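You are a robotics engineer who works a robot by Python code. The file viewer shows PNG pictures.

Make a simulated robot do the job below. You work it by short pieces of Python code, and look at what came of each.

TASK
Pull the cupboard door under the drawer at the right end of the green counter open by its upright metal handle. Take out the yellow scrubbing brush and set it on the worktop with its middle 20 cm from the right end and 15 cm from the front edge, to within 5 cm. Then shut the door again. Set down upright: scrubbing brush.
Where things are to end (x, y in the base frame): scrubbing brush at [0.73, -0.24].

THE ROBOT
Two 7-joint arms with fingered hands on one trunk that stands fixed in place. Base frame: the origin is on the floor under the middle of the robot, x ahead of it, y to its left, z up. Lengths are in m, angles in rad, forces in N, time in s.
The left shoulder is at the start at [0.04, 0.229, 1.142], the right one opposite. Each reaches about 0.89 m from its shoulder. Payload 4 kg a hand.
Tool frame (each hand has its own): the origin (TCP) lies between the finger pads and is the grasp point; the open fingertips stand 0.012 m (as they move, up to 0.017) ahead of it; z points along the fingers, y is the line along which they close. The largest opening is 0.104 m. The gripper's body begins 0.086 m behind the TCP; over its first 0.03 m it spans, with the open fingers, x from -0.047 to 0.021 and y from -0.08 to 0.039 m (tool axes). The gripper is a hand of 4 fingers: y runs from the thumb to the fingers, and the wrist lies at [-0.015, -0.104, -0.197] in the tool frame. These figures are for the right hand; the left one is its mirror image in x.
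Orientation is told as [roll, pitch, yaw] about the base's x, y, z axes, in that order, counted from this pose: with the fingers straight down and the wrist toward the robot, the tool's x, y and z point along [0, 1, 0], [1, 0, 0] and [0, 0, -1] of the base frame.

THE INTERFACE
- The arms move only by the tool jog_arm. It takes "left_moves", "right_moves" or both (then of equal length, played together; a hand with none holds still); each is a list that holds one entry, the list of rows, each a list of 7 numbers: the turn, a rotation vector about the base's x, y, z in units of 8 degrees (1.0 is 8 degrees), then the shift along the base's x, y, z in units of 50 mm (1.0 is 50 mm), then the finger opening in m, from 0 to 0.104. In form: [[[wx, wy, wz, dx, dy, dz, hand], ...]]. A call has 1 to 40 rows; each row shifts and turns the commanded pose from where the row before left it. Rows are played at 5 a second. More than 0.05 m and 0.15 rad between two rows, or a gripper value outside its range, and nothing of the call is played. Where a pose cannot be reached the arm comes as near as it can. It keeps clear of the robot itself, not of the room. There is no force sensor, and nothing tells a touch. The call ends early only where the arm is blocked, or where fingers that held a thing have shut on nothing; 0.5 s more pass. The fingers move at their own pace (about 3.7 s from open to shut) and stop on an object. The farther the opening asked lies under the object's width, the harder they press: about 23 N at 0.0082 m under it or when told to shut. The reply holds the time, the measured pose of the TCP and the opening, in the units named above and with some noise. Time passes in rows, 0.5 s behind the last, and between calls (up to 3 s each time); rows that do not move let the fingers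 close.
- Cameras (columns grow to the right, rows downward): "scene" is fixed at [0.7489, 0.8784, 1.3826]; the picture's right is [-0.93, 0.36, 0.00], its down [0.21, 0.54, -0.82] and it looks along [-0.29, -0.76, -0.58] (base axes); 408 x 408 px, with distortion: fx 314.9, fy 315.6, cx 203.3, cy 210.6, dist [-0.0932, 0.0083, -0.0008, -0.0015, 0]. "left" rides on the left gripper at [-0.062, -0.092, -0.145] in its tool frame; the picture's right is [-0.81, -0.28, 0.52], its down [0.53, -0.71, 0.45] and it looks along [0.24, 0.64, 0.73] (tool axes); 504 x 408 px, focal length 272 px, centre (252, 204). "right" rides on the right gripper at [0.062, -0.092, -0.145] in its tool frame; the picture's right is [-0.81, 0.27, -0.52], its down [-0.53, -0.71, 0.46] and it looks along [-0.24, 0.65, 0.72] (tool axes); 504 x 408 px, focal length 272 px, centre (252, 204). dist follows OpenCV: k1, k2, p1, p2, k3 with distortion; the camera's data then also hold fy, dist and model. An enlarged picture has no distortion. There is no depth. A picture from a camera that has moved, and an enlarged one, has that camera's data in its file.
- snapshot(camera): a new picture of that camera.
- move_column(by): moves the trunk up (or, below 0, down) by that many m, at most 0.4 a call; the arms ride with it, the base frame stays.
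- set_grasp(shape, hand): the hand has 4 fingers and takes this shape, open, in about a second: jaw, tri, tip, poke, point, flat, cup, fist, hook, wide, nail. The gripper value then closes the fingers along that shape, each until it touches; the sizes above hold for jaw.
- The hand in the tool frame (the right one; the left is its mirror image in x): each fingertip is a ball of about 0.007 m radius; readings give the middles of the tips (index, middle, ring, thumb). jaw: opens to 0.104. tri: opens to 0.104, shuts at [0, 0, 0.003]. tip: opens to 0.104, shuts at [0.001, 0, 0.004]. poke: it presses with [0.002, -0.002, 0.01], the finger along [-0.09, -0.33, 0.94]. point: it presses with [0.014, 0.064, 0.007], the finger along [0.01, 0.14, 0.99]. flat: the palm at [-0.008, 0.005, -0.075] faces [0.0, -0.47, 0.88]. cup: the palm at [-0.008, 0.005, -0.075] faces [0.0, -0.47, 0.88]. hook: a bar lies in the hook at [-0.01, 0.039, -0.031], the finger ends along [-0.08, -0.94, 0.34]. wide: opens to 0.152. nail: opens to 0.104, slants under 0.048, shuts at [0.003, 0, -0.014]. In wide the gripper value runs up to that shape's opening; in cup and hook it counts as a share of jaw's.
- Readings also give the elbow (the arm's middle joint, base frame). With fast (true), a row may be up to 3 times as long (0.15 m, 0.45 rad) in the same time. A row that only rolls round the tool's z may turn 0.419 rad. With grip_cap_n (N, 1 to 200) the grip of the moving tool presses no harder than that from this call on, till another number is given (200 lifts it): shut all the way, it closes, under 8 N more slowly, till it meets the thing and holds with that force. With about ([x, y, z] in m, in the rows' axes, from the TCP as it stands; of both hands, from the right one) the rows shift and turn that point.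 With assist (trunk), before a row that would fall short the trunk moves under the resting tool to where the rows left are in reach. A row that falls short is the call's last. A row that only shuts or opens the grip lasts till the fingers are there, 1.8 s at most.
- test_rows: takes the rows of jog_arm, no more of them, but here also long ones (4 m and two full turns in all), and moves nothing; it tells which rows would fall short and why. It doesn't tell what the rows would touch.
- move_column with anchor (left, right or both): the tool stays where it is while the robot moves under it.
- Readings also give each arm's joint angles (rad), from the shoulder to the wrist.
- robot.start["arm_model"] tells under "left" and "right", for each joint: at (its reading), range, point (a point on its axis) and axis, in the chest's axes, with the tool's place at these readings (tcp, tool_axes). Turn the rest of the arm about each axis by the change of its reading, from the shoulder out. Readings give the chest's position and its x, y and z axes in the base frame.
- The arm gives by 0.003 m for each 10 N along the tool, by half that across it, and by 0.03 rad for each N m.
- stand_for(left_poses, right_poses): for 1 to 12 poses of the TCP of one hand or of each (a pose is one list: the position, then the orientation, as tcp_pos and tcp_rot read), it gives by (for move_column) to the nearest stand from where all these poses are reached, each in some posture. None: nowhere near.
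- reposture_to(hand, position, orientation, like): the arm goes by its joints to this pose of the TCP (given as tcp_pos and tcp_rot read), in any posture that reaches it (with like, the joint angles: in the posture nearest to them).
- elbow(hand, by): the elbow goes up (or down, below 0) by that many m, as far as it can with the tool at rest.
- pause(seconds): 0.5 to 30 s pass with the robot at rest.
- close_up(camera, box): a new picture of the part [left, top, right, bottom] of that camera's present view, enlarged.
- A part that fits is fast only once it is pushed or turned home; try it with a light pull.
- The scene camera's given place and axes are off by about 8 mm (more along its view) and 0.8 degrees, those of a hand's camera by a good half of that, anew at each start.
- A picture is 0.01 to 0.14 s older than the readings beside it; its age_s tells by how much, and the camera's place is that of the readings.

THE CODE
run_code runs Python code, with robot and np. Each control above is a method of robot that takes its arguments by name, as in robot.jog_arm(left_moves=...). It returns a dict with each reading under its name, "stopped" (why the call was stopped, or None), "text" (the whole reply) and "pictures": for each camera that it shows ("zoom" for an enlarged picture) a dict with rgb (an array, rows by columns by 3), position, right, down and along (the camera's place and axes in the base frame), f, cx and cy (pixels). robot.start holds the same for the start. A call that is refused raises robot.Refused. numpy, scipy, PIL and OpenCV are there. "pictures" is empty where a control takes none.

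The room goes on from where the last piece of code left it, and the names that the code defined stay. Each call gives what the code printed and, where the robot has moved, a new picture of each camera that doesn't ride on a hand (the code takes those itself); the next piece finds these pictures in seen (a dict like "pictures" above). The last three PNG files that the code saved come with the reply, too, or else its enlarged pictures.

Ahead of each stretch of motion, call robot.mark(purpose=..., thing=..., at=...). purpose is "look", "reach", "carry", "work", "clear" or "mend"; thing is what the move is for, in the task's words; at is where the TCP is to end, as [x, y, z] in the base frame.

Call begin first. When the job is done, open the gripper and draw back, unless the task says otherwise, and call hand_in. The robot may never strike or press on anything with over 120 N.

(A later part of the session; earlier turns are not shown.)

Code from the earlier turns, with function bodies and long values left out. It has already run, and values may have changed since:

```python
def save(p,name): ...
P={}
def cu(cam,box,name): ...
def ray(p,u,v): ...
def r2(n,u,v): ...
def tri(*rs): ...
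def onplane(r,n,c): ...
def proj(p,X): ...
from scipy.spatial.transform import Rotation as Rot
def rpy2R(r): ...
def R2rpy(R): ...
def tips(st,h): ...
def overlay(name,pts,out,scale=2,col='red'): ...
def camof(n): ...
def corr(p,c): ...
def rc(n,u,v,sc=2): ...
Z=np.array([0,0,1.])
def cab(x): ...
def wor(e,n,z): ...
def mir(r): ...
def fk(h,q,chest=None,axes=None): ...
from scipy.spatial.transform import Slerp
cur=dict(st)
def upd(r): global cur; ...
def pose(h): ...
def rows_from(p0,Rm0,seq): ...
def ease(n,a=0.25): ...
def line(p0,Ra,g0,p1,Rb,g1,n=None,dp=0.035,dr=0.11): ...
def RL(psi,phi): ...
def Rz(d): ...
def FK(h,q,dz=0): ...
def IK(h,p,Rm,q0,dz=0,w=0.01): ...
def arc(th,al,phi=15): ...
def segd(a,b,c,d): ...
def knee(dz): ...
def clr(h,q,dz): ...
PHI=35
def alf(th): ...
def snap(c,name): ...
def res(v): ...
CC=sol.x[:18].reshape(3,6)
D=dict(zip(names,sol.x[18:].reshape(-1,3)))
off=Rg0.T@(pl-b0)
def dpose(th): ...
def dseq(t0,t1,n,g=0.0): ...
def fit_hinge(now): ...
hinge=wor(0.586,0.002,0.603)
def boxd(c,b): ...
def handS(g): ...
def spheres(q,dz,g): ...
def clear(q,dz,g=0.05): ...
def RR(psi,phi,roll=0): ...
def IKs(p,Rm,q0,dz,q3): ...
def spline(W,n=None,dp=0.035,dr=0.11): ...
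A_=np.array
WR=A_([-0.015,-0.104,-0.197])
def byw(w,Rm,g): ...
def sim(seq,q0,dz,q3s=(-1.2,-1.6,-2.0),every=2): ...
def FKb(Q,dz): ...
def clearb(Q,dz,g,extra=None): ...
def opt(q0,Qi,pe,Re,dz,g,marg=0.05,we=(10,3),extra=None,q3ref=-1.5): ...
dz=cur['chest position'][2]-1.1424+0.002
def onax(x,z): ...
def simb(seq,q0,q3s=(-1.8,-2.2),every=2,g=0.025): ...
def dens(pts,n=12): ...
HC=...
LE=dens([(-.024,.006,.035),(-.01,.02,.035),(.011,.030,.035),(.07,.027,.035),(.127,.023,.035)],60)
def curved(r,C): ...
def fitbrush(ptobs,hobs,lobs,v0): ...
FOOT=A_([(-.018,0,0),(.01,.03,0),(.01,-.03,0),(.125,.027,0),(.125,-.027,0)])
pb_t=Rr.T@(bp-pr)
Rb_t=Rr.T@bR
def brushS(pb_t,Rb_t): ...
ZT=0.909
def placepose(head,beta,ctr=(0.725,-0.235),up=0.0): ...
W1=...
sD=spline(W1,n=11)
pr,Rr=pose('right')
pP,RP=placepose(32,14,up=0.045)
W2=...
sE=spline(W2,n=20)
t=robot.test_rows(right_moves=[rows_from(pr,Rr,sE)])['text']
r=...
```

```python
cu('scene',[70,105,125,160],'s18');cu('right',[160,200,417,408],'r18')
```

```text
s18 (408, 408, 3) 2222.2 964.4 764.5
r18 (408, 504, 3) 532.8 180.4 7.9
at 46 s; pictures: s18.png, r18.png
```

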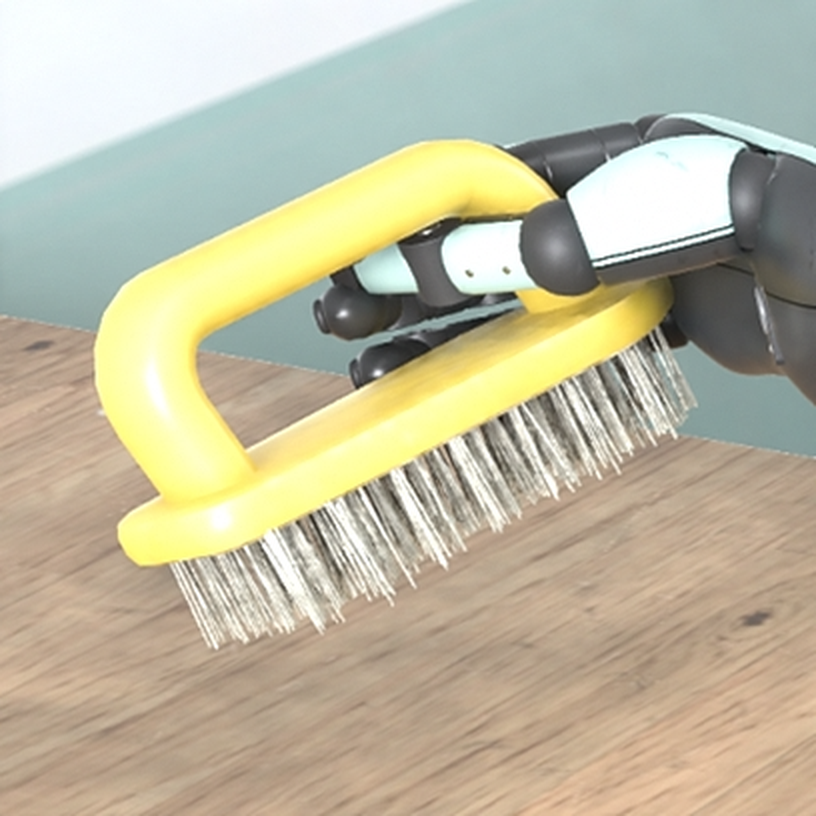

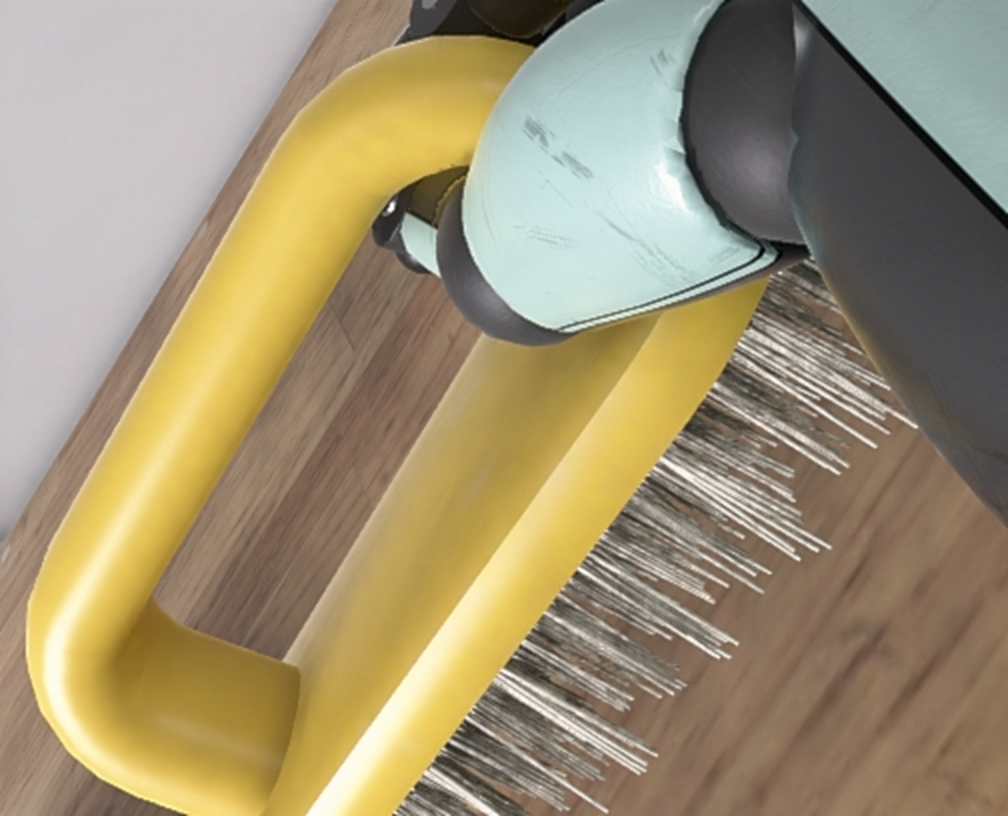

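```python
pr,Rr=pose('right');v0=np.r_[pr+Rr@pb_t,Rot.from_matrix(Rr@Rb_t).as_euler('xyz')];print(v0[:3],np.degrees(v0[3:]))
HC0,LE0=HC.copy(),LE.copy()
for sc in (1,0.96,0.93,0.90):
    S=A_([sc,1,1]);HC=HC0*S;LE=LE0*S
    b_,R_=fitbrush([('r18',272,742,A_((.121,0,.035))*S),('s18',207,480,A_((.121,0,.035))*S),('s18',213,645,A_((.125,-.026,0))*S),('s18',322,630,A_((.125,.027,0))*S),('s18',560,293,A_((0,0,.035)))],
     [('r18',*u) for u in [(480,103),(410,110),(340,160),(280,245),(200,390),(110,560),(80,640),(105,700),(190,725)]]+[('s18',*u) for u in [(500,200),(455,178),(400,195),(300,243),(200,290),(150,340),(160,400),(185,450)]],
     [('r18',*u) for u in [(630,360),(560,460),(480,572),(400,685),(315,800)]]+[('s18',*u) for u in [(300,462),(400,410),(500,358),(600,306)]],v0)
    print((FOOT*S@R_.T+b_).round(3).tolist(),'ctr',(b_+R_@A_([.054*sc,0,.035])).round(3))
    if sc==0.96: bp,bR=b_,R_
HC=HC0*[.96,1,1];LE=LE0*[.96,1,1];FOOT=FOOT*[.96,1,1]
print('tips in brush frame',((tips(cur,'right')-bp)@bR).round(4))
X=np.vstack([np.vstack([HC[::20],LE[::20],FOOT])@bR.T+bp,tips(cur,'right')])
P['tmp']=corr(P['s18'],CC[0]);overlay('tmp',X,'s18o.png');P['tmp']=corr(P['r18'],CC[2]);overlay('tmp',X,'r18o.png');
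```

```text
[ 0.67943909 -0.26484545  0.97490756] [12.51297199  6.68078084 32.44110776]
pos [ 0.6756 -0.2635  0.9767] rpy [16.1  4.7 37.8] rms 0.0017
[[0.661, -0.274, 0.978], [0.666, -0.234, 0.984], [0.701, -0.281, 0.968], [0.759, -0.166, 0.974], [0.789, -0.208, 0.959]] ctr [ 0.726 -0.236  1.006]
pos [ 0.6774 -0.2604  0.9781] rpy [15.2  5.6 36.7] rms 0.0016
[[0.664, -0.271, 0.98], [0.668, -0.231, 0.985], [0.702, -0.278, 0.969], [0.758, -0.168, 0.973], [0.788, -0.21, 0.959]] ctr [ 0.727 -0.235  1.007]
pos [ 0.6792 -0.2589  0.9786] rpy [14.5  6.  36.2] rms 0.0018
[[0.666, -0.269, 0.98], [0.67, -0.229, 0.985], [0.703, -0.277, 0.97], [0.758, -0.169, 0.973], [0.787, -0.212, 0.96]] ctr [ 0.728 -0.234  1.007]
pos [ 0.681  -0.2572  0.979 ] rpy [13.8  6.3 35.7] rms 0.0023
[[0.668, -0.267, 0.981], [0.672, -0.228, 0.985], [0.705, -0.276, 0.971], [0.757, -0.17, 0.973], [0.787, -0.214, 0.96]] ctr [ 0.728 -0.234  1.007]
tips in brush frame [[ 0.0365 -0.0273  0.0655]
 [ 0.0369 -0.0355  0.0484]
 [ 0.0341 -0.0381  0.0319]
 [ 0.0289 -0.0312  0.0563]]
at 46 s; pictures: s18o.png, r18o.png
```

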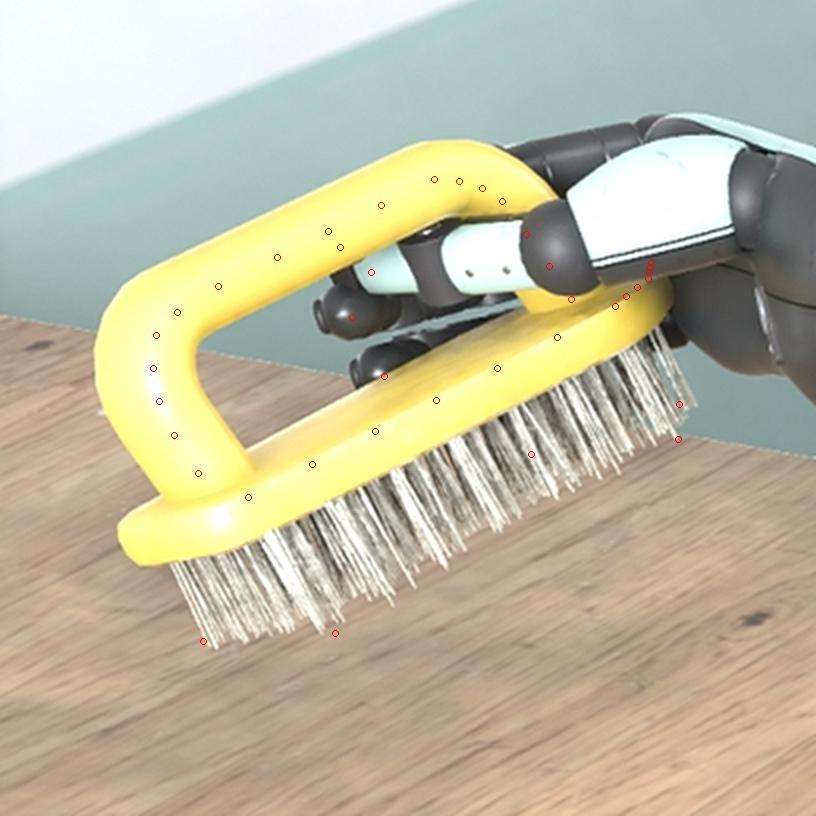

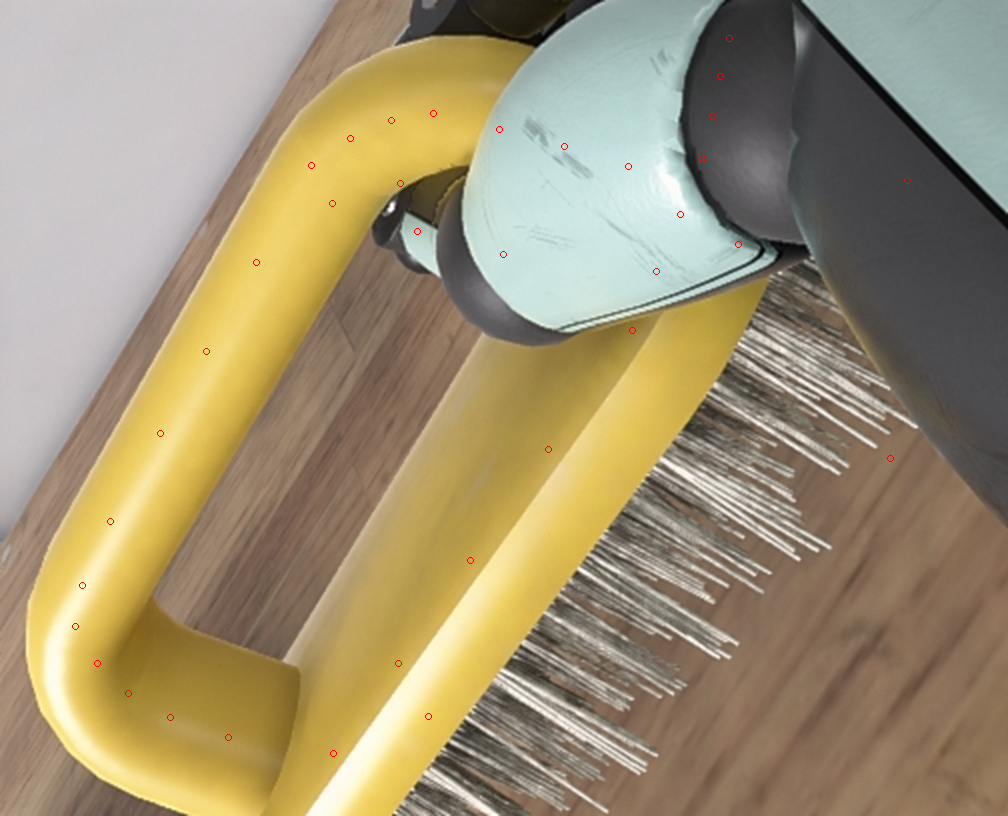

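```python
pb_t=Rr.T@(bp-pr);Rb_t=Rr.T@bR
def setpose(head,roll,pitch,ctr=(0.729,-0.238),up=0.0):
    T=Rot.from_euler('xyz',[roll,pitch,0],degrees=True).as_matrix();piv=FOOT[4];Rhb=Rb_t.T;phb=-Rb_t.T@pb_t
    o=A_([*ctr,ZT+up])-Rz(head)@A_([0.052,0,0])
    return o+Rz(head)@(piv+T@(phb-piv)),Rz(head)@T@Rhb
qn=A_(cur['right_joint angles'])
for head in (30,24,18):
  for roll,pitch in [(15,3),(14,1),(11,2),(8,2)]:
    p,Rm=setpose(head,roll,pitch);q,er=IKs(p,Rm,qn,dz,-1.85);d=clearb(q[None],dz,0)[0][0]
    print(head,roll,pitch,p.round(3),q.round(2),'palm',d[[2,5,7,8,9]].round(3),'flange,wrist',d[12:14].round(3),'fore',d[15:].min().round(3))
```

```text
30 15 3 [ 0.739 -0.28   0.971] [ 2.08  0.47 -1.85  1.41 -2.64  1.67  0.06] palm [0.024 0.016 0.012 0.016 0.019] flange,wrist [0.019 0.02 ] fore -0.008
30 14 1 [ 0.737 -0.28   0.968] [ 2.07  0.49 -1.85  1.43 -2.68  1.68  0.1 ] palm [0.021 0.012 0.007 0.01  0.013] flange,wrist [0.011 0.013] fore -0.015
30 11 2 [ 0.736 -0.277  0.97 ] [ 2.06  0.49 -1.85  1.45 -2.73  1.69  0.07] palm [0.024 0.015 0.009 0.01  0.01 ] flange,wrist [0.007 0.008] fore -0.02
30 8 2 [ 0.735 -0.275  0.97 ] [ 2.04  0.49 -1.85  1.46 -2.8   1.7   0.07] palm [0.024 0.016 0.008 0.007 0.005] flange,wrist [-0.001  0.001] fore -0.027
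24 15 3 [ 0.735 -0.281  0.971] [ 2.07  0.42 -1.85  1.34 -2.64  1.77  0.06] palm [0.024 0.016 0.012 0.016 0.019] flange,wrist [0.019 0.022] fore -0.005
24 14 1 [ 0.733 -0.281  0.968] [ 2.06  0.43 -1.85  1.36 -2.68  1.78  0.1 ] palm [0.021 0.012 0.007 0.01  0.013] flange,wrist [0.011 0.015] fore -0.012
24 11 2 [ 0.732 -0.278  0.97 ] [ 2.05  0.43 -1.85  1.38 -2.73  1.79  0.07] palm [0.024 0.015 0.009 0.01  0.01 ] flange,wrist [0.007 0.011] fore -0.017
24 8 2 [ 0.731 -0.275  0.97 ] [ 2.03  0.43 -1.85  1.39 -2.79  1.8   0.07] palm [0.024 0.016 0.008 0.007 0.005] flange,wrist [-0.001  0.005] fore -0.024
18 15 3 [ 0.73  -0.281  0.971] [ 2.05  0.35 -1.85  1.25 -2.64  1.85  0.06] palm [0.024 0.016 0.012 0.016 0.019] flange,wrist [0.019 0.024] fore -0.004
18 14 1 [ 0.728 -0.281  0.968] [ 2.04  0.36 -1.85  1.28 -2.67  1.86  0.1 ] palm [0.021 0.012 0.007 0.01  0.013] flange,wrist [0.011 0.017] fore -0.01
18 11 2 [ 0.728 -0.278  0.97 ] [ 2.03  0.36 -1.85  1.29 -2.73  1.87  0.07] palm [0.024 0.015 0.009 0.01  0.01 ] flange,wrist [0.007 0.013] fore -0.015
18 8 2 [ 0.727 -0.275  0.97 ] [ 2.02  0.37 -1.85  1.31 -2.79  1.88  0.06] palm [0.024 0.016 0.008 0.007 0.005] flange,wrist [-0.001  0.007] fore -0.021
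at 46 s; pictures: none, as the robot has not moved
```

```python
pS,RS=setpose(28,14,3)
robot.mark(purpose='carry',thing='yellow scrubbing brush',at=[float(x) for x in pS])
r=upd(robot.elbow(hand='right',by=0.09));print(r['text'])
pr,Rr=pose('right');qn=A_(cur['right_joint angles'])
for q3 in (qn[2],qn[2]+0.1,qn[2]+0.2):
    q,er=IKs(pS,RS,qn,dz,q3);d=clearb(q[None],dz,0)[0][0]
    print(pS.round(3),q.round(2),'palm',d[[2,5,7,8,9]].round(3),'flange,wrist',d[12:14].round(3),'fore',d[15:].min().round(3))
snap('right','r19')
```

```text
time: 47.5
left_tcp_pos: [0.4713, 0.4154, 0.6002]
left_tcp_rot: [-0.959, -0.007, -0.25]
left_gripper_width: 0.0
left_shape: jaw
left_fingertips: [[-0.006, 0.0008, 0.0028], [0.0109, 0.004, 0.003], [0.0282, 0.0055, 0.0003], [-0.0004, -0.0062, 0.0019]]
left_joint angles: [1.639, 1.471, -1.946, 1.429, 2.834, -1.044, -0.513]
left_elbow: [0.1021, 0.5688, 0.7935]
right_tcp_pos: [0.7354, -0.2671, 1.0241]
right_tcp_rot: [1.533, 0.094, -1.607]
right_gripper_width: 0.0002
right_shape: jaw
right_fingertips: [[0.0024, -0.0006, 0.0014], [-0.0144, 0.0068, 0.004], [-0.0282, 0.0094, -0.0005], [-0.0031, 0.0099, -0.0037]]
right_joint angles: [2.532, 0.265, -2.48, 1.382, -2.11, 1.243, 0.204]
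right_elbow: [0.2511, -0.3029, 1.0605]
trunk travel left (down, up): [-0.001, 0.506]
chest position: [0.0107, -0.0104, 0.8003]
chest axes: [[0.9999, 0.0004, -0.0139], [-0.0002, 0.9999, 0.0119], [0.0139, -0.0119, 0.9998]]
[ 0.737 -0.28   0.971] [ 2.42  0.24 -2.48  1.39 -2.18  1.43  0.38] palm [0.024 0.016 0.012 0.015 0.018] flange,wrist [0.017 0.018] fore 0.036
[ 0.737 -0.28   0.971] [ 2.37  0.29 -2.38  1.39 -2.26  1.49  0.33] palm [0.024 0.016 0.012 0.015 0.018] flange,wrist [0.017 0.018] fore 0.03
[ 0.737 -0.28   0.971] [ 2.32  0.33 -2.28  1.39 -2.33  1.54  0.28] palm [0.024 0.016 0.012 0.015 0.018] flange,wrist [0.017 0.018] fore 0.023
at 47 s; pictures: scene, r19.png
```

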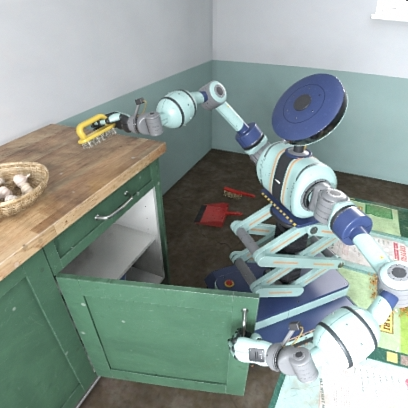

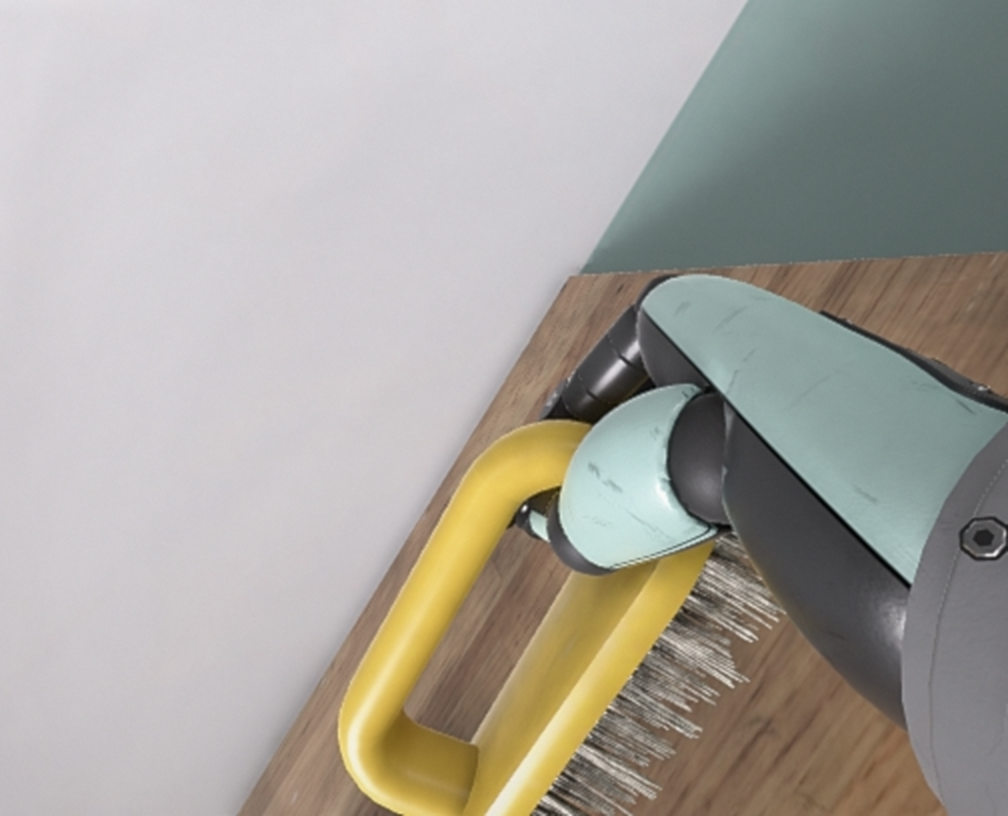

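```python
pS,RS=setpose(32,13,3)
sF=line(pr,Rr,0,pS,RS,0,n=7)
r=upd(robot.jog_arm(right_moves=[rows_from(pr,Rr,sF)]));print(r['text'],pS,R2rpy(RS))
qn=A_(cur['right_joint angles']);d=clearb(qn[None],dz,0)[0][0];print('palm',d[[2,5,7,8,9]].round(3),'flange,wrist',d[12:14].round(3),'fore',d[15:].min().round(3))
snap('right','r20');cu('scene',[70,105,165,175],'s20')
```

```text
time: 49.3
left_tcp_pos: [0.4714, 0.4154, 0.6001]
left_tcp_rot: [-0.958, -0.007, -0.251]
left_gripper_width: 0.0
left_shape: jaw
left_fingertips: [[-0.006, 0.0008, 0.0028], [0.0121, 0.0041, 0.0032], [0.0275, 0.0062, 0.0005], [-0.0004, -0.0062, 0.0019]]
left_joint angles: [1.641, 1.471, -1.946, 1.431, 2.831, -1.045, -0.51]
left_elbow: [0.1023, 0.5686, 0.7919]
right_tcp_pos: [0.7402, -0.2783, 0.9713]
right_tcp_rot: [1.589, 0.089, -1.674]
right_gripper_width: 0.0002
right_shape: jaw
right_fingertips: [[0.0047, -0.0028, 0.0001], [-0.0125, 0.0055, 0.0035], [-0.0276, 0.0068, -0.0017], [-0.0028, 0.0078, -0.004]]
right_joint angles: [2.356, 0.354, -2.327, 1.436, -2.351, 1.449, 0.298]
right_elbow: [0.2907, -0.3286, 1.0159]
right joints allow a turn about the tool's z of: [3.316, -0.698]
trunk travel left (down, up): [-0.001, 0.506]
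chest position: [0.0118, -0.0084, 0.7982]
chest axes: [[0.9999, 0.0004, -0.0139], [-0.0002, 0.9999, 0.0118], [0.0139, -0.0118, 0.9998]] [ 0.73972219 -0.27806948  0.97100114] [ 1.59294882  0.09225012 -1.68133977]
palm [0.026 0.018 0.013 0.016 0.018] flange,wrist [0.016 0.015] fore 0.023
s20 (408, 408, 3) 1307.3 567.3 502.2
at 49 s; pictures: scene, r20.png, s20.png
```

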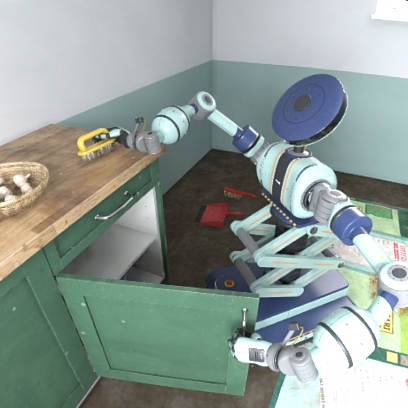

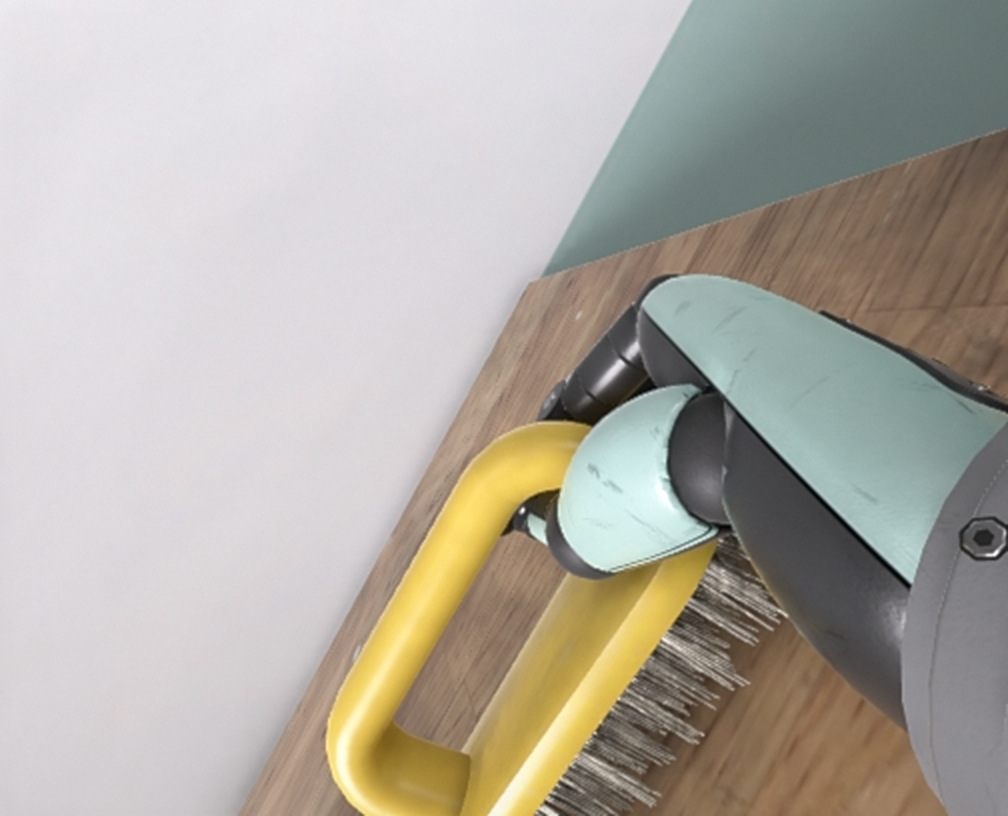

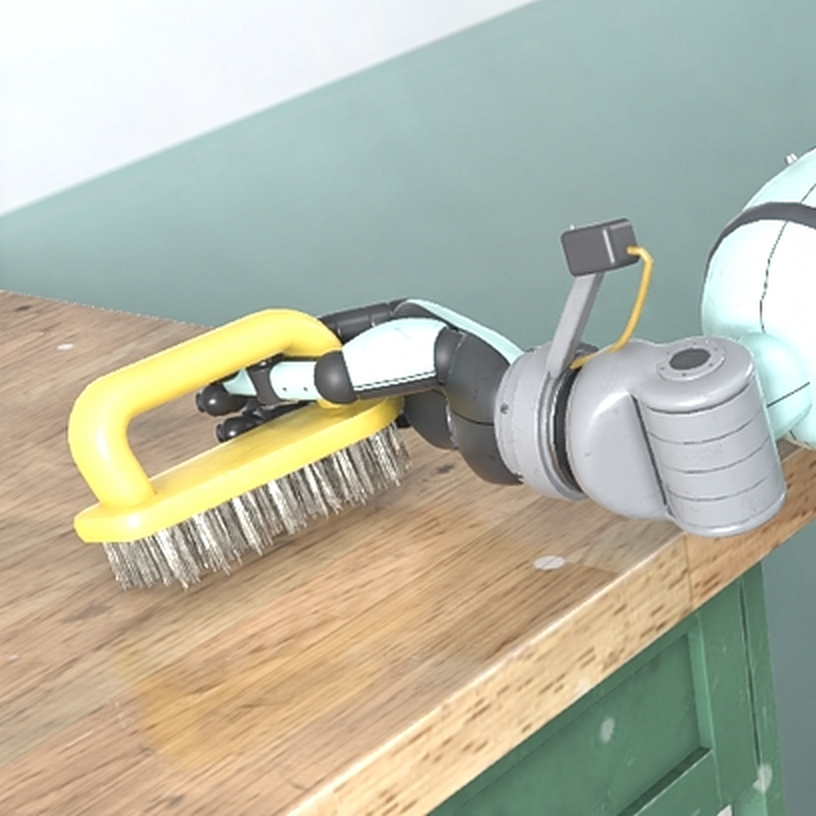

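```python
pr,Rr=pose('right')
vb=Rz(32)@A_([0,1,0]);yh=RR(-6,0)[:,1]
R2=Rot.from_rotvec(-yh*np.radians(3.5)).as_matrix()@Rr;p2=pr+0.012*vb+[0,0,-0.008]
print((p2+R2@WR).round(3),(pr+Rr@WR).round(3))
for q3 in (-2.3,-2.1,-2.0):
    q,er=IKs(p2,R2,qn,dz,q3);d=clearb(q[None],dz,0.075)[0][0];print('palm',d[[2,5,7,8,9]].round(3),'flange,wrist',d[12:14].round(3),'fore',d[15:].min().round(3))
sl_=Slerp([0,1],Rot.from_matrix([Rr,R2]))
sG=[(pr+a*0.012*vb+A_([0,0,-0.008])*b,sl_(b).as_matrix(),g) for a,b,g in [(0.05,.35,0.0),(.2,.65,.013),(.5,.9,.018),(.8,1,.024),(1,1,.03)]]+[(p2,R2,0.075)]
r=upd(robot.jog_arm(right_moves=[rows_from(pr,Rr,sG)]));print(r['text'])
qn=A_(cur['right_joint angles']);d=clearb(qn[None],dz,0.075)[0][0];print('palm',d[[2,5,7,8,9]].round(3),'flange,wrist',d[12:14].round(3),'fore',d[15:].min().round(3))
snap('right','r21');cu('scene',[70,105,165,175],'s21')
```

```text
[ 0.549 -0.143  0.966] [ 0.555 -0.153  0.962]
palm [0.013 0.009 0.008 0.013 0.016] flange,wrist [0.016 0.024] fore 0.029
palm [0.013 0.009 0.008 0.013 0.016] flange,wrist [0.016 0.024] fore 0.014
palm [0.013 0.009 0.008 0.013 0.016] flange,wrist [0.016 0.024] fore 0.006
time: 51.9
left_tcp_pos: [0.4713, 0.4154, 0.6001]
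left_tcp_rot: [-0.958, -0.007, -0.251]
left_gripper_width: 0.0
left_shape: jaw
left_fingertips: [[-0.006, 0.0008, 0.0028], [0.0121, 0.0041, 0.0032], [0.0268, 0.0066, 0.0006], [-0.0004, -0.0062, 0.0019]]
left_joint angles: [1.641, 1.471, -1.946, 1.431, 2.833, -1.045, -0.511]
left_elbow: [0.1023, 0.5686, 0.7919]
right_tcp_pos: [0.7347, -0.2667, 0.9629]
right_tcp_rot: [1.532, 0.094, -1.682]
right_gripper_width: 0.0737
right_shape: jaw
right_fingertips: [[0.0067, 0.0462, 0.0038], [-0.0103, 0.045, 0.0042], [-0.0284, 0.046, 0.0005], [-0.0012, -0.0449, 0.0032]]
right_joint angles: [2.325, 0.368, -2.244, 1.447, -2.339, 1.503, 0.232]
right_elbow: [0.2925, -0.3316, 1.0078]
right joints allow a turn about the tool's z of: [3.316, -0.873]
trunk travel left (down, up): [-0.001, 0.506]
chest position: [0.0118, -0.0084, 0.7986]
chest axes: [[0.9999, 0.0004, -0.0138], [-0.0002, 0.9999, 0.0118], [0.0138, -0.0118, 0.9998]]
palm [0.014 0.009 0.008 0.013 0.016] flange,wrist [0.016 0.024] fore 0.025
s21 (408, 408, 3) 1307.3 567.3 502.2
at 52 s; pictures: scene, r21.png, s21.png
```

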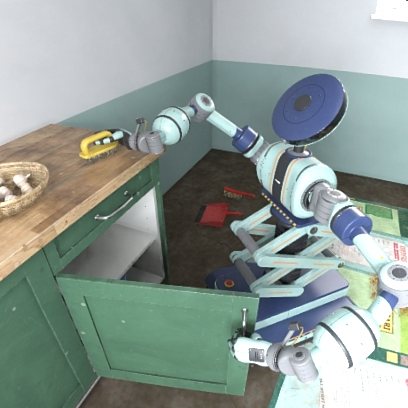

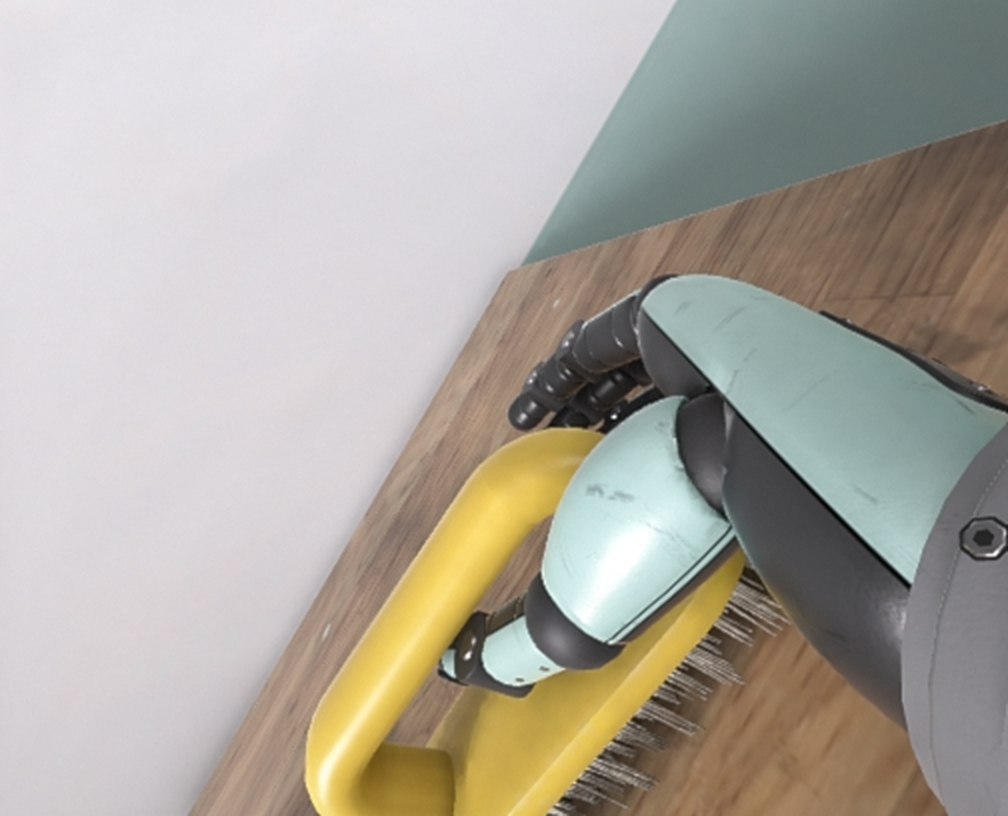

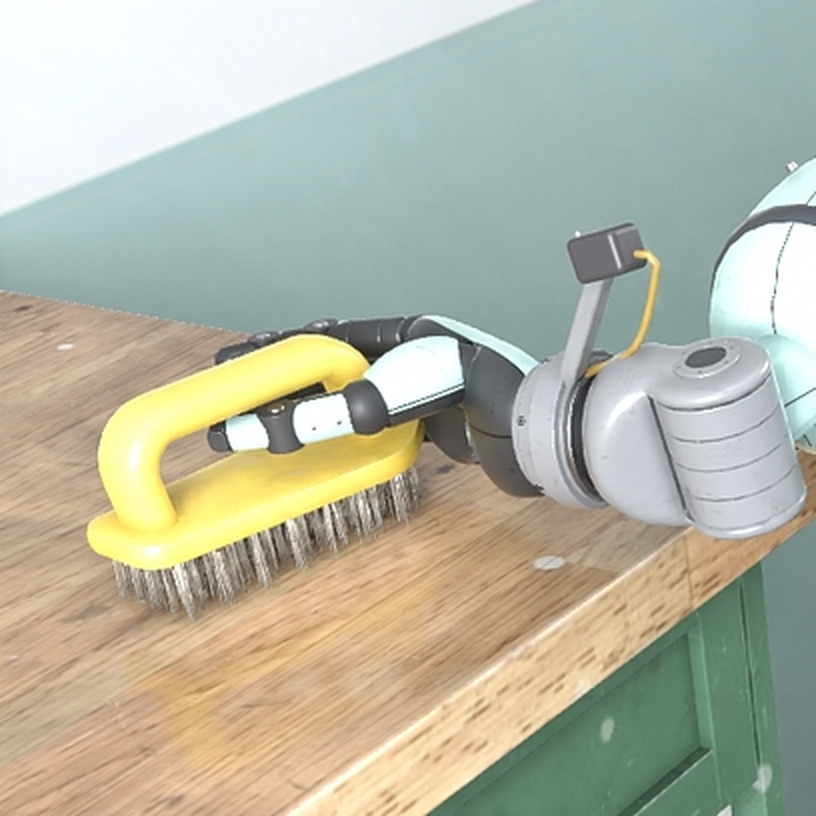

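```python
pr,Rr=pose('right');bk=-Rr[:,2].copy();bk[2]=0;bk/=np.linalg.norm(bk)
rest=A_([0.555,-0.25,1.06])
W=[(pr,Rr,.075),(pr+0.02*bk+[0,0,.001],Rr,.08),(pr+0.05*bk+[0,0,.004],Rr,.085),(pr+0.105*bk+[0,0,.03],Rz(3)@Rr,.095),(rest,RR(18,12),.1035)]
sH=spline(W,n=13)
print([np.round(p-pr,3).tolist() for p,_,_ in sH])
sim(sH,cur['right_joint angles'],dz,q3s=(-2.05,),every=1)
t=robot.test_rows(right_moves=[rows_from(pr,Rr,sH)])['text'];print(t)
if t.startswith('every'):
    robot.mark(purpose='clear',thing='yellow scrubbing brush',at=[float(x) for x in rest])
    r=upd(robot.jog_arm(right_moves=[rows_from(pr,Rr,sH)]));print(r['text'])
    snap('right','r22');cu('scene',[65,110,135,180],'s22');snap('left','l22')
```

```text
[[-0.007, 0.001, 0.0], [-0.022, 0.002, 0.001], [-0.044, 0.005, 0.003], [-0.066, 0.007, 0.009], [-0.087, 0.009, 0.019], [-0.105, 0.011, 0.031], [-0.122, 0.013, 0.042], [-0.136, 0.014, 0.054], [-0.148, 0.015, 0.065], [-0.16, 0.016, 0.076], [-0.17, 0.016, 0.087], [-0.177, 0.017, 0.094], [-0.18, 0.017, 0.097]]
q3 -2.05
   1 [ 0.728 -0.266  0.963] [ 2.28  0.42 -2.14  1.49 -2.41  1.57  0.19] 0.0 (0.008, 'top', 'h7')
   2 [ 0.713 -0.264  0.964] [ 2.25  0.47 -2.05  1.55 -2.47  1.65  0.16] 0.0 (0.008, 'top', 'h7')
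   3 [ 0.691 -0.262  0.966] [ 2.28  0.49 -2.05  1.64 -2.45  1.7   0.18] 0.0 (0.01, 'top', 'h7')
   4 [ 0.669 -0.26   0.972] [ 2.32  0.52 -2.05  1.72 -2.42  1.74  0.19] 0.0 (0.016, 'top', 'h7')
   5 [ 0.648 -0.257  0.982] [ 2.38  0.54 -2.05  1.79 -2.39  1.76  0.2 ] 0.0 (0.026, 'top', 'h7')
   6 [ 0.629 -0.255  0.994] [ 2.43  0.57 -2.05  1.86 -2.36  1.75  0.19] 0.0 (0.038, 'top', 'h7')
   7 [ 0.613 -0.254  1.005] [ 2.49  0.61 -2.05  1.91 -2.33  1.73  0.15] 0.0 (0.051, 'top', 'h7')
   8 [ 0.599 -0.253  1.017] [ 2.55  0.65 -2.05  1.96 -2.29  1.68  0.09] 0.0 (0.064, 'top', 'h5')
   9 [ 0.586 -0.252  1.028] [ 2.61  0.69 -2.05  1.99 -2.26  1.62  0.01] 0.0 (0.077, 'top', 'h5')
   10 [ 0.575 -0.251  1.039] [ 2.67  0.73 -2.05  2.01 -2.21  1.55 -0.08] 0.0 (0.091, 'top', 'h5')
   11 [ 0.565 -0.25   1.05 ] [ 2.72  0.77 -2.05  2.01 -2.15  1.48 -0.18] 0.0 (0.103, 'top', 'h2')
   12 [ 0.558 -0.25   1.057] [ 2.75  0.8  -2.05  2.01 -2.11  1.43 -0.24] 0.0 (0.111, 'top', 'h2')
   13 [ 0.555 -0.25   1.06 ] [ 2.76  0.81 -2.05  2.01 -2.1   1.42 -0.27] 0.0 (0.115, 'top', 'h2')
every row is in reach
right fingertips at the last pose, as now bent (base frame): [[0.573, -0.292, 1.065], [0.57, -0.293, 1.049], [0.563, -0.297, 1.033], [0.543, -0.207, 1.058]]
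time: 54.9
left_tcp_pos: [0.4715, 0.4154, 0.6001]
left_tcp_rot: [-0.958, -0.004, -0.252]
left_gripper_width: 0.0
left_shape: jaw
left_fingertips: [[-0.0058, 0.0011, 0.0041], [0.012, 0.0039, 0.0025], [0.028, 0.0061, -0.0004], [-0.0004, -0.0062, 0.0019]]
left_joint angles: [1.642, 1.471, -1.946, 1.429, 2.829, -1.045, -0.508]
left_elbow: [0.1023, 0.5686, 0.7919]
right_tcp_pos: [0.5553, -0.2507, 1.0611]
right_tcp_rot: [1.362, 0.0, -1.261]
right_gripper_width: 0.0989
right_shape: jaw
right_fingertips: [[0.0059, 0.058, 0.0028], [-0.0115, 0.0581, 0.0047], [-0.0279, 0.0592, 0.0009], [-0.0002, -0.0589, 0.0018]]
right_joint angles: [2.674, 0.827, -1.936, 1.998, -2.129, 1.477, -0.312]
right_elbow: [0.1646, -0.4612, 1.0173]
right joints allow a turn about the tool's z of: [4.014, -1.047]
trunk travel left (down, up): [-0.001, 0.506]
chest position: [0.0116, -0.0084, 0.7979]
chest axes: [[0.9999, 0.0004, -0.0136], [-0.0002, 0.9999, 0.0118], [0.0136, -0.0118, 0.9998]]
s22 (408, 408, 3) 1753.2 789.8 575.9
at 55 s; pictures: scene, r22.png, s22.png, l22.png
```

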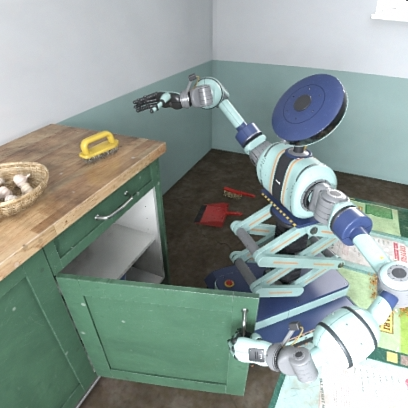

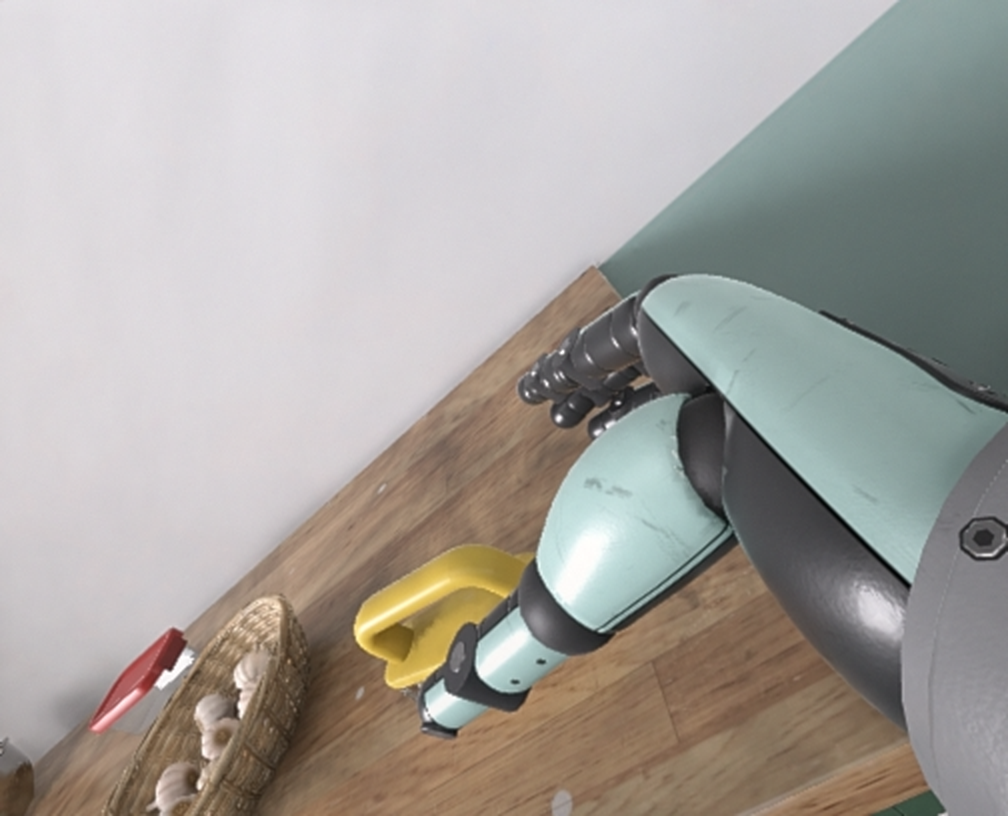

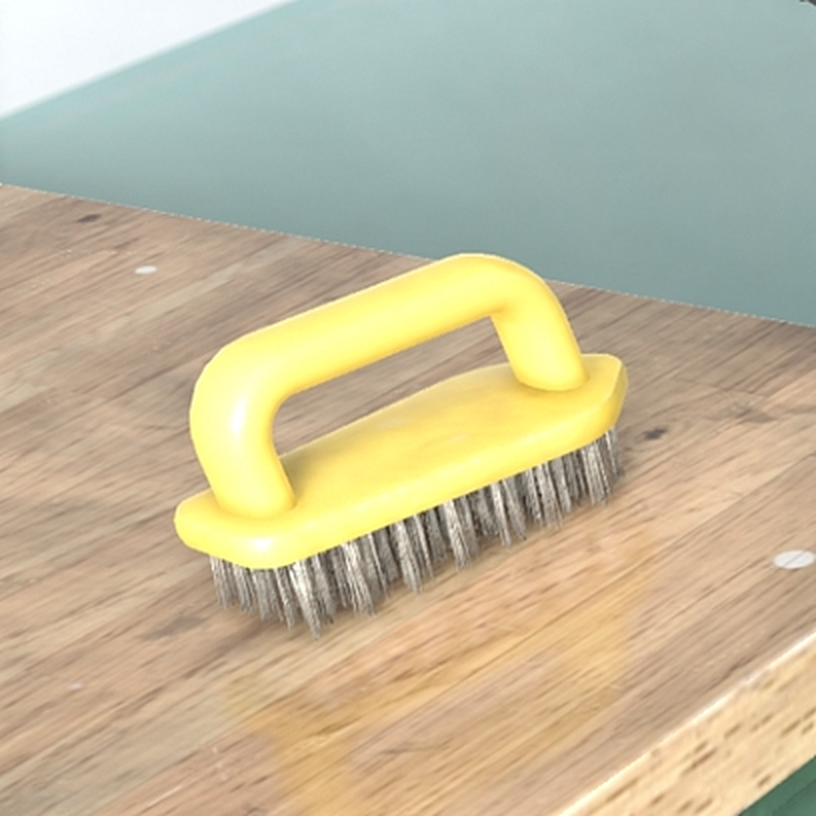

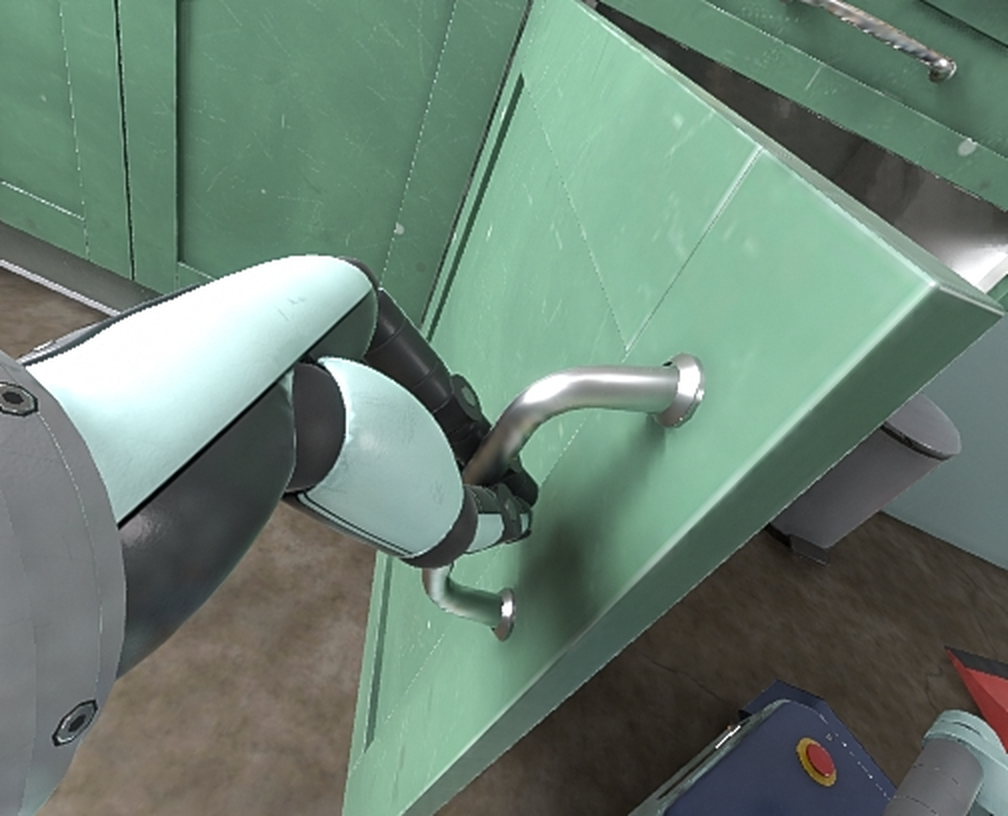

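```python
nose=onplane(rc('s22',618,362),Z,ZT+0.035);rear=(onplane(rc('s22',180,512),Z,ZT+0.035)+onplane(rc('s22',262,544),Z,ZT+0.035))/2
mid=(nose+rear)/2;print(nose,rear,'mid',mid,'from end/front',cab(mid)[0]-cab(D['K'])[0],cab(D['K'])[1]-cab(mid)[1])
print('rear post',tri(rc('s22',255,500),rc('r22',399,647)))
pl,Rl=pose('left')
def doorang(X,X0):
    a=cab(X)-cab(hinge);b=cab(X0)-cab(hinge);return np.degrees(np.arctan2(a[1],-a[0])-np.arctan2(b[1],-b[0])),np.hypot(*a[:2])-np.hypot(*b[:2])
An=onplane(rc('l22',683,389),Z,D['A'][2]);print(doorang(An,D['A']),doorang(onplane(rc('l22',935,283),Z,D['C'][2]),D['C']))
thd=doorang(An,D['A'])[0];print('bar in tool',Rl.T@(arc(thd,0)[0]-pl))
print(dpose(72)[0]-pl)
def dpose2(th,al,phi):
    b,Rm=arc(th,al,phi);b2,Rm2=arc(th,al,PHI);return b+Rm2@off,Rm
for da,dphi in [(0,0),(4,0),(-4,0),(0,4),(6,3)]:
    sq=[]
    for t in ease(32,0.2):
        th=72.3+(3-72.3)*t;bump=np.sin(np.pi*th/72.3)**2;p,Rm=dpose2(th,alf(th)+da*bump,PHI+dphi*bump);sq.append((p+(pl-dpose(72.3)[0])*A_([1-t,1-t,1]),Rm,0.0))
    print(da,dphi,robot.test_rows(left_moves=[rows_from(pl,Rl,sq)])['text'].split('\n')[0])
```

```text
[ 0.661  -0.2761  0.944 ] [ 0.7923 -0.1887  0.944 ] mid [ 0.72665 -0.2324   0.944  ] from end/front 0.19979999999999998 0.1494
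rear post (array([ 0.7803, -0.1913,  0.9489]), [0.0012, 0.0012])
(np.float64(73.15100014227583), np.float64(0.0027152869254477574)) (np.float64(74.38027379233519), np.float64(0.011425994445629306))
bar in tool [ 0.00575373 -0.00043717 -0.01322869]
[-0.00302963 -0.00225886  0.0027    ]
0 0 every row is in reach
4 0 left hand would fall short: row 16, 17, 18 (row 16: joint 4 at its end (1 is at the shoulder); short by 0.018 m and 0.017 rad; another posture of the arm reaches the last pose; with assist the robot looks for a place from which the rows are in reach)
-4 0 every row is in reach
0 4 left hand would fall short: row 17 (row 17: joint 4 at its end (1 is at the shoulder); short by 0.013 m and 0.017 rad; another posture of the arm reaches the last pose; with assist the robot looks for a place from which the rows are in reach)
6 3 left hand would fall short: row 15, 16, 17, 18 (row 15: joint 4 at its end (1 is at the shoulder); short by 0.014 m and 0.017 rad; another posture of the arm reaches the last pose; with assist the robot looks for a place from which the rows are in reach)
at 55 s; pictures: scene
```

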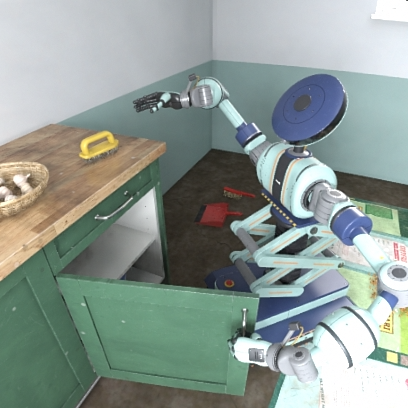

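```python
sq=[]
for t in ease(34,0.22):
    th=72.3+(2-72.3)*t;bump=np.sin(np.pi*th/72.3)**2;p,Rm=dpose2(th,alf(th)-2*bump,PHI);sq.append((p+(pl-dpose(72.3)[0])*A_([1-t,1-t,1]),Rm,0.0))
t=robot.test_rows(left_moves=[rows_from(pl,Rl,sq)])['text'];print(t)
if t.startswith('every'):
    robot.mark(purpose='work',thing='cupboard door, shut again',at=[0.526,-0.236,0.601])
    r=upd(robot.jog_arm(left_moves=[rows_from(pl,Rl,sq)]));print(r['text'],sq[-1][0],R2rpy(sq[-1][1]))
    snap('left','l23');cu('scene',[130,165,210,245],'s23')
```

```text
every row is in reach
left fingertips at the last pose, as now bent (base frame): [[0.519, -0.225, 0.603], [0.516, -0.213, 0.59], [0.513, -0.203, 0.578], [0.511, -0.224, 0.599]]
time: 62.2
left_tcp_pos: [0.5155, -0.2215, 0.6018]
left_tcp_rot: [-0.963, -0.003, 0.487]
left_gripper_width: 0.0
left_shape: jaw
left_fingertips: [[-0.0057, 0.0, 0.0036], [0.0097, 0.0008, 0.0007], [0.0269, 0.0069, 0.0007], [-0.0004, -0.0062, 0.0019]]
left_joint angles: [1.164, 0.01, -1.48, 1.801, 0.096, -1.491, 2.522]
left_elbow: [0.3569, 0.2008, 0.6601]
right_tcp_pos: [0.5542, -0.2511, 1.0596]
right_tcp_rot: [1.362, 0.0, -1.262]
right_gripper_width: 0.0989
right_shape: jaw
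right_fingertips: [[0.0059, 0.058, 0.0028], [-0.0115, 0.0581, 0.0047], [-0.0279, 0.0592, 0.0009], [-0.0002, -0.0589, 0.0018]]
right_joint angles: [2.674, 0.829, -1.937, 2.002, -2.131, 1.478, -0.309]
right_elbow: [0.1672, -0.4651, 1.016]
left joints allow a turn about the tool's z of: [4.014, -1.396]
trunk travel left (down, up): [-0.001, 0.506]
chest position: [0.0113, -0.0098, 0.7997]
chest axes: [[0.9999, 0.0003, -0.014], [-0.0001, 0.9999, 0.0122], [0.014, -0.0122, 0.9998]] [ 0.51259964 -0.21813467  0.6001    ] [-0.95993109  0.          0.48408917]
s23 (408, 408, 3) 1596.5 373.7 232.4
at 62 s; pictures: scene, l23.png, s23.png
```

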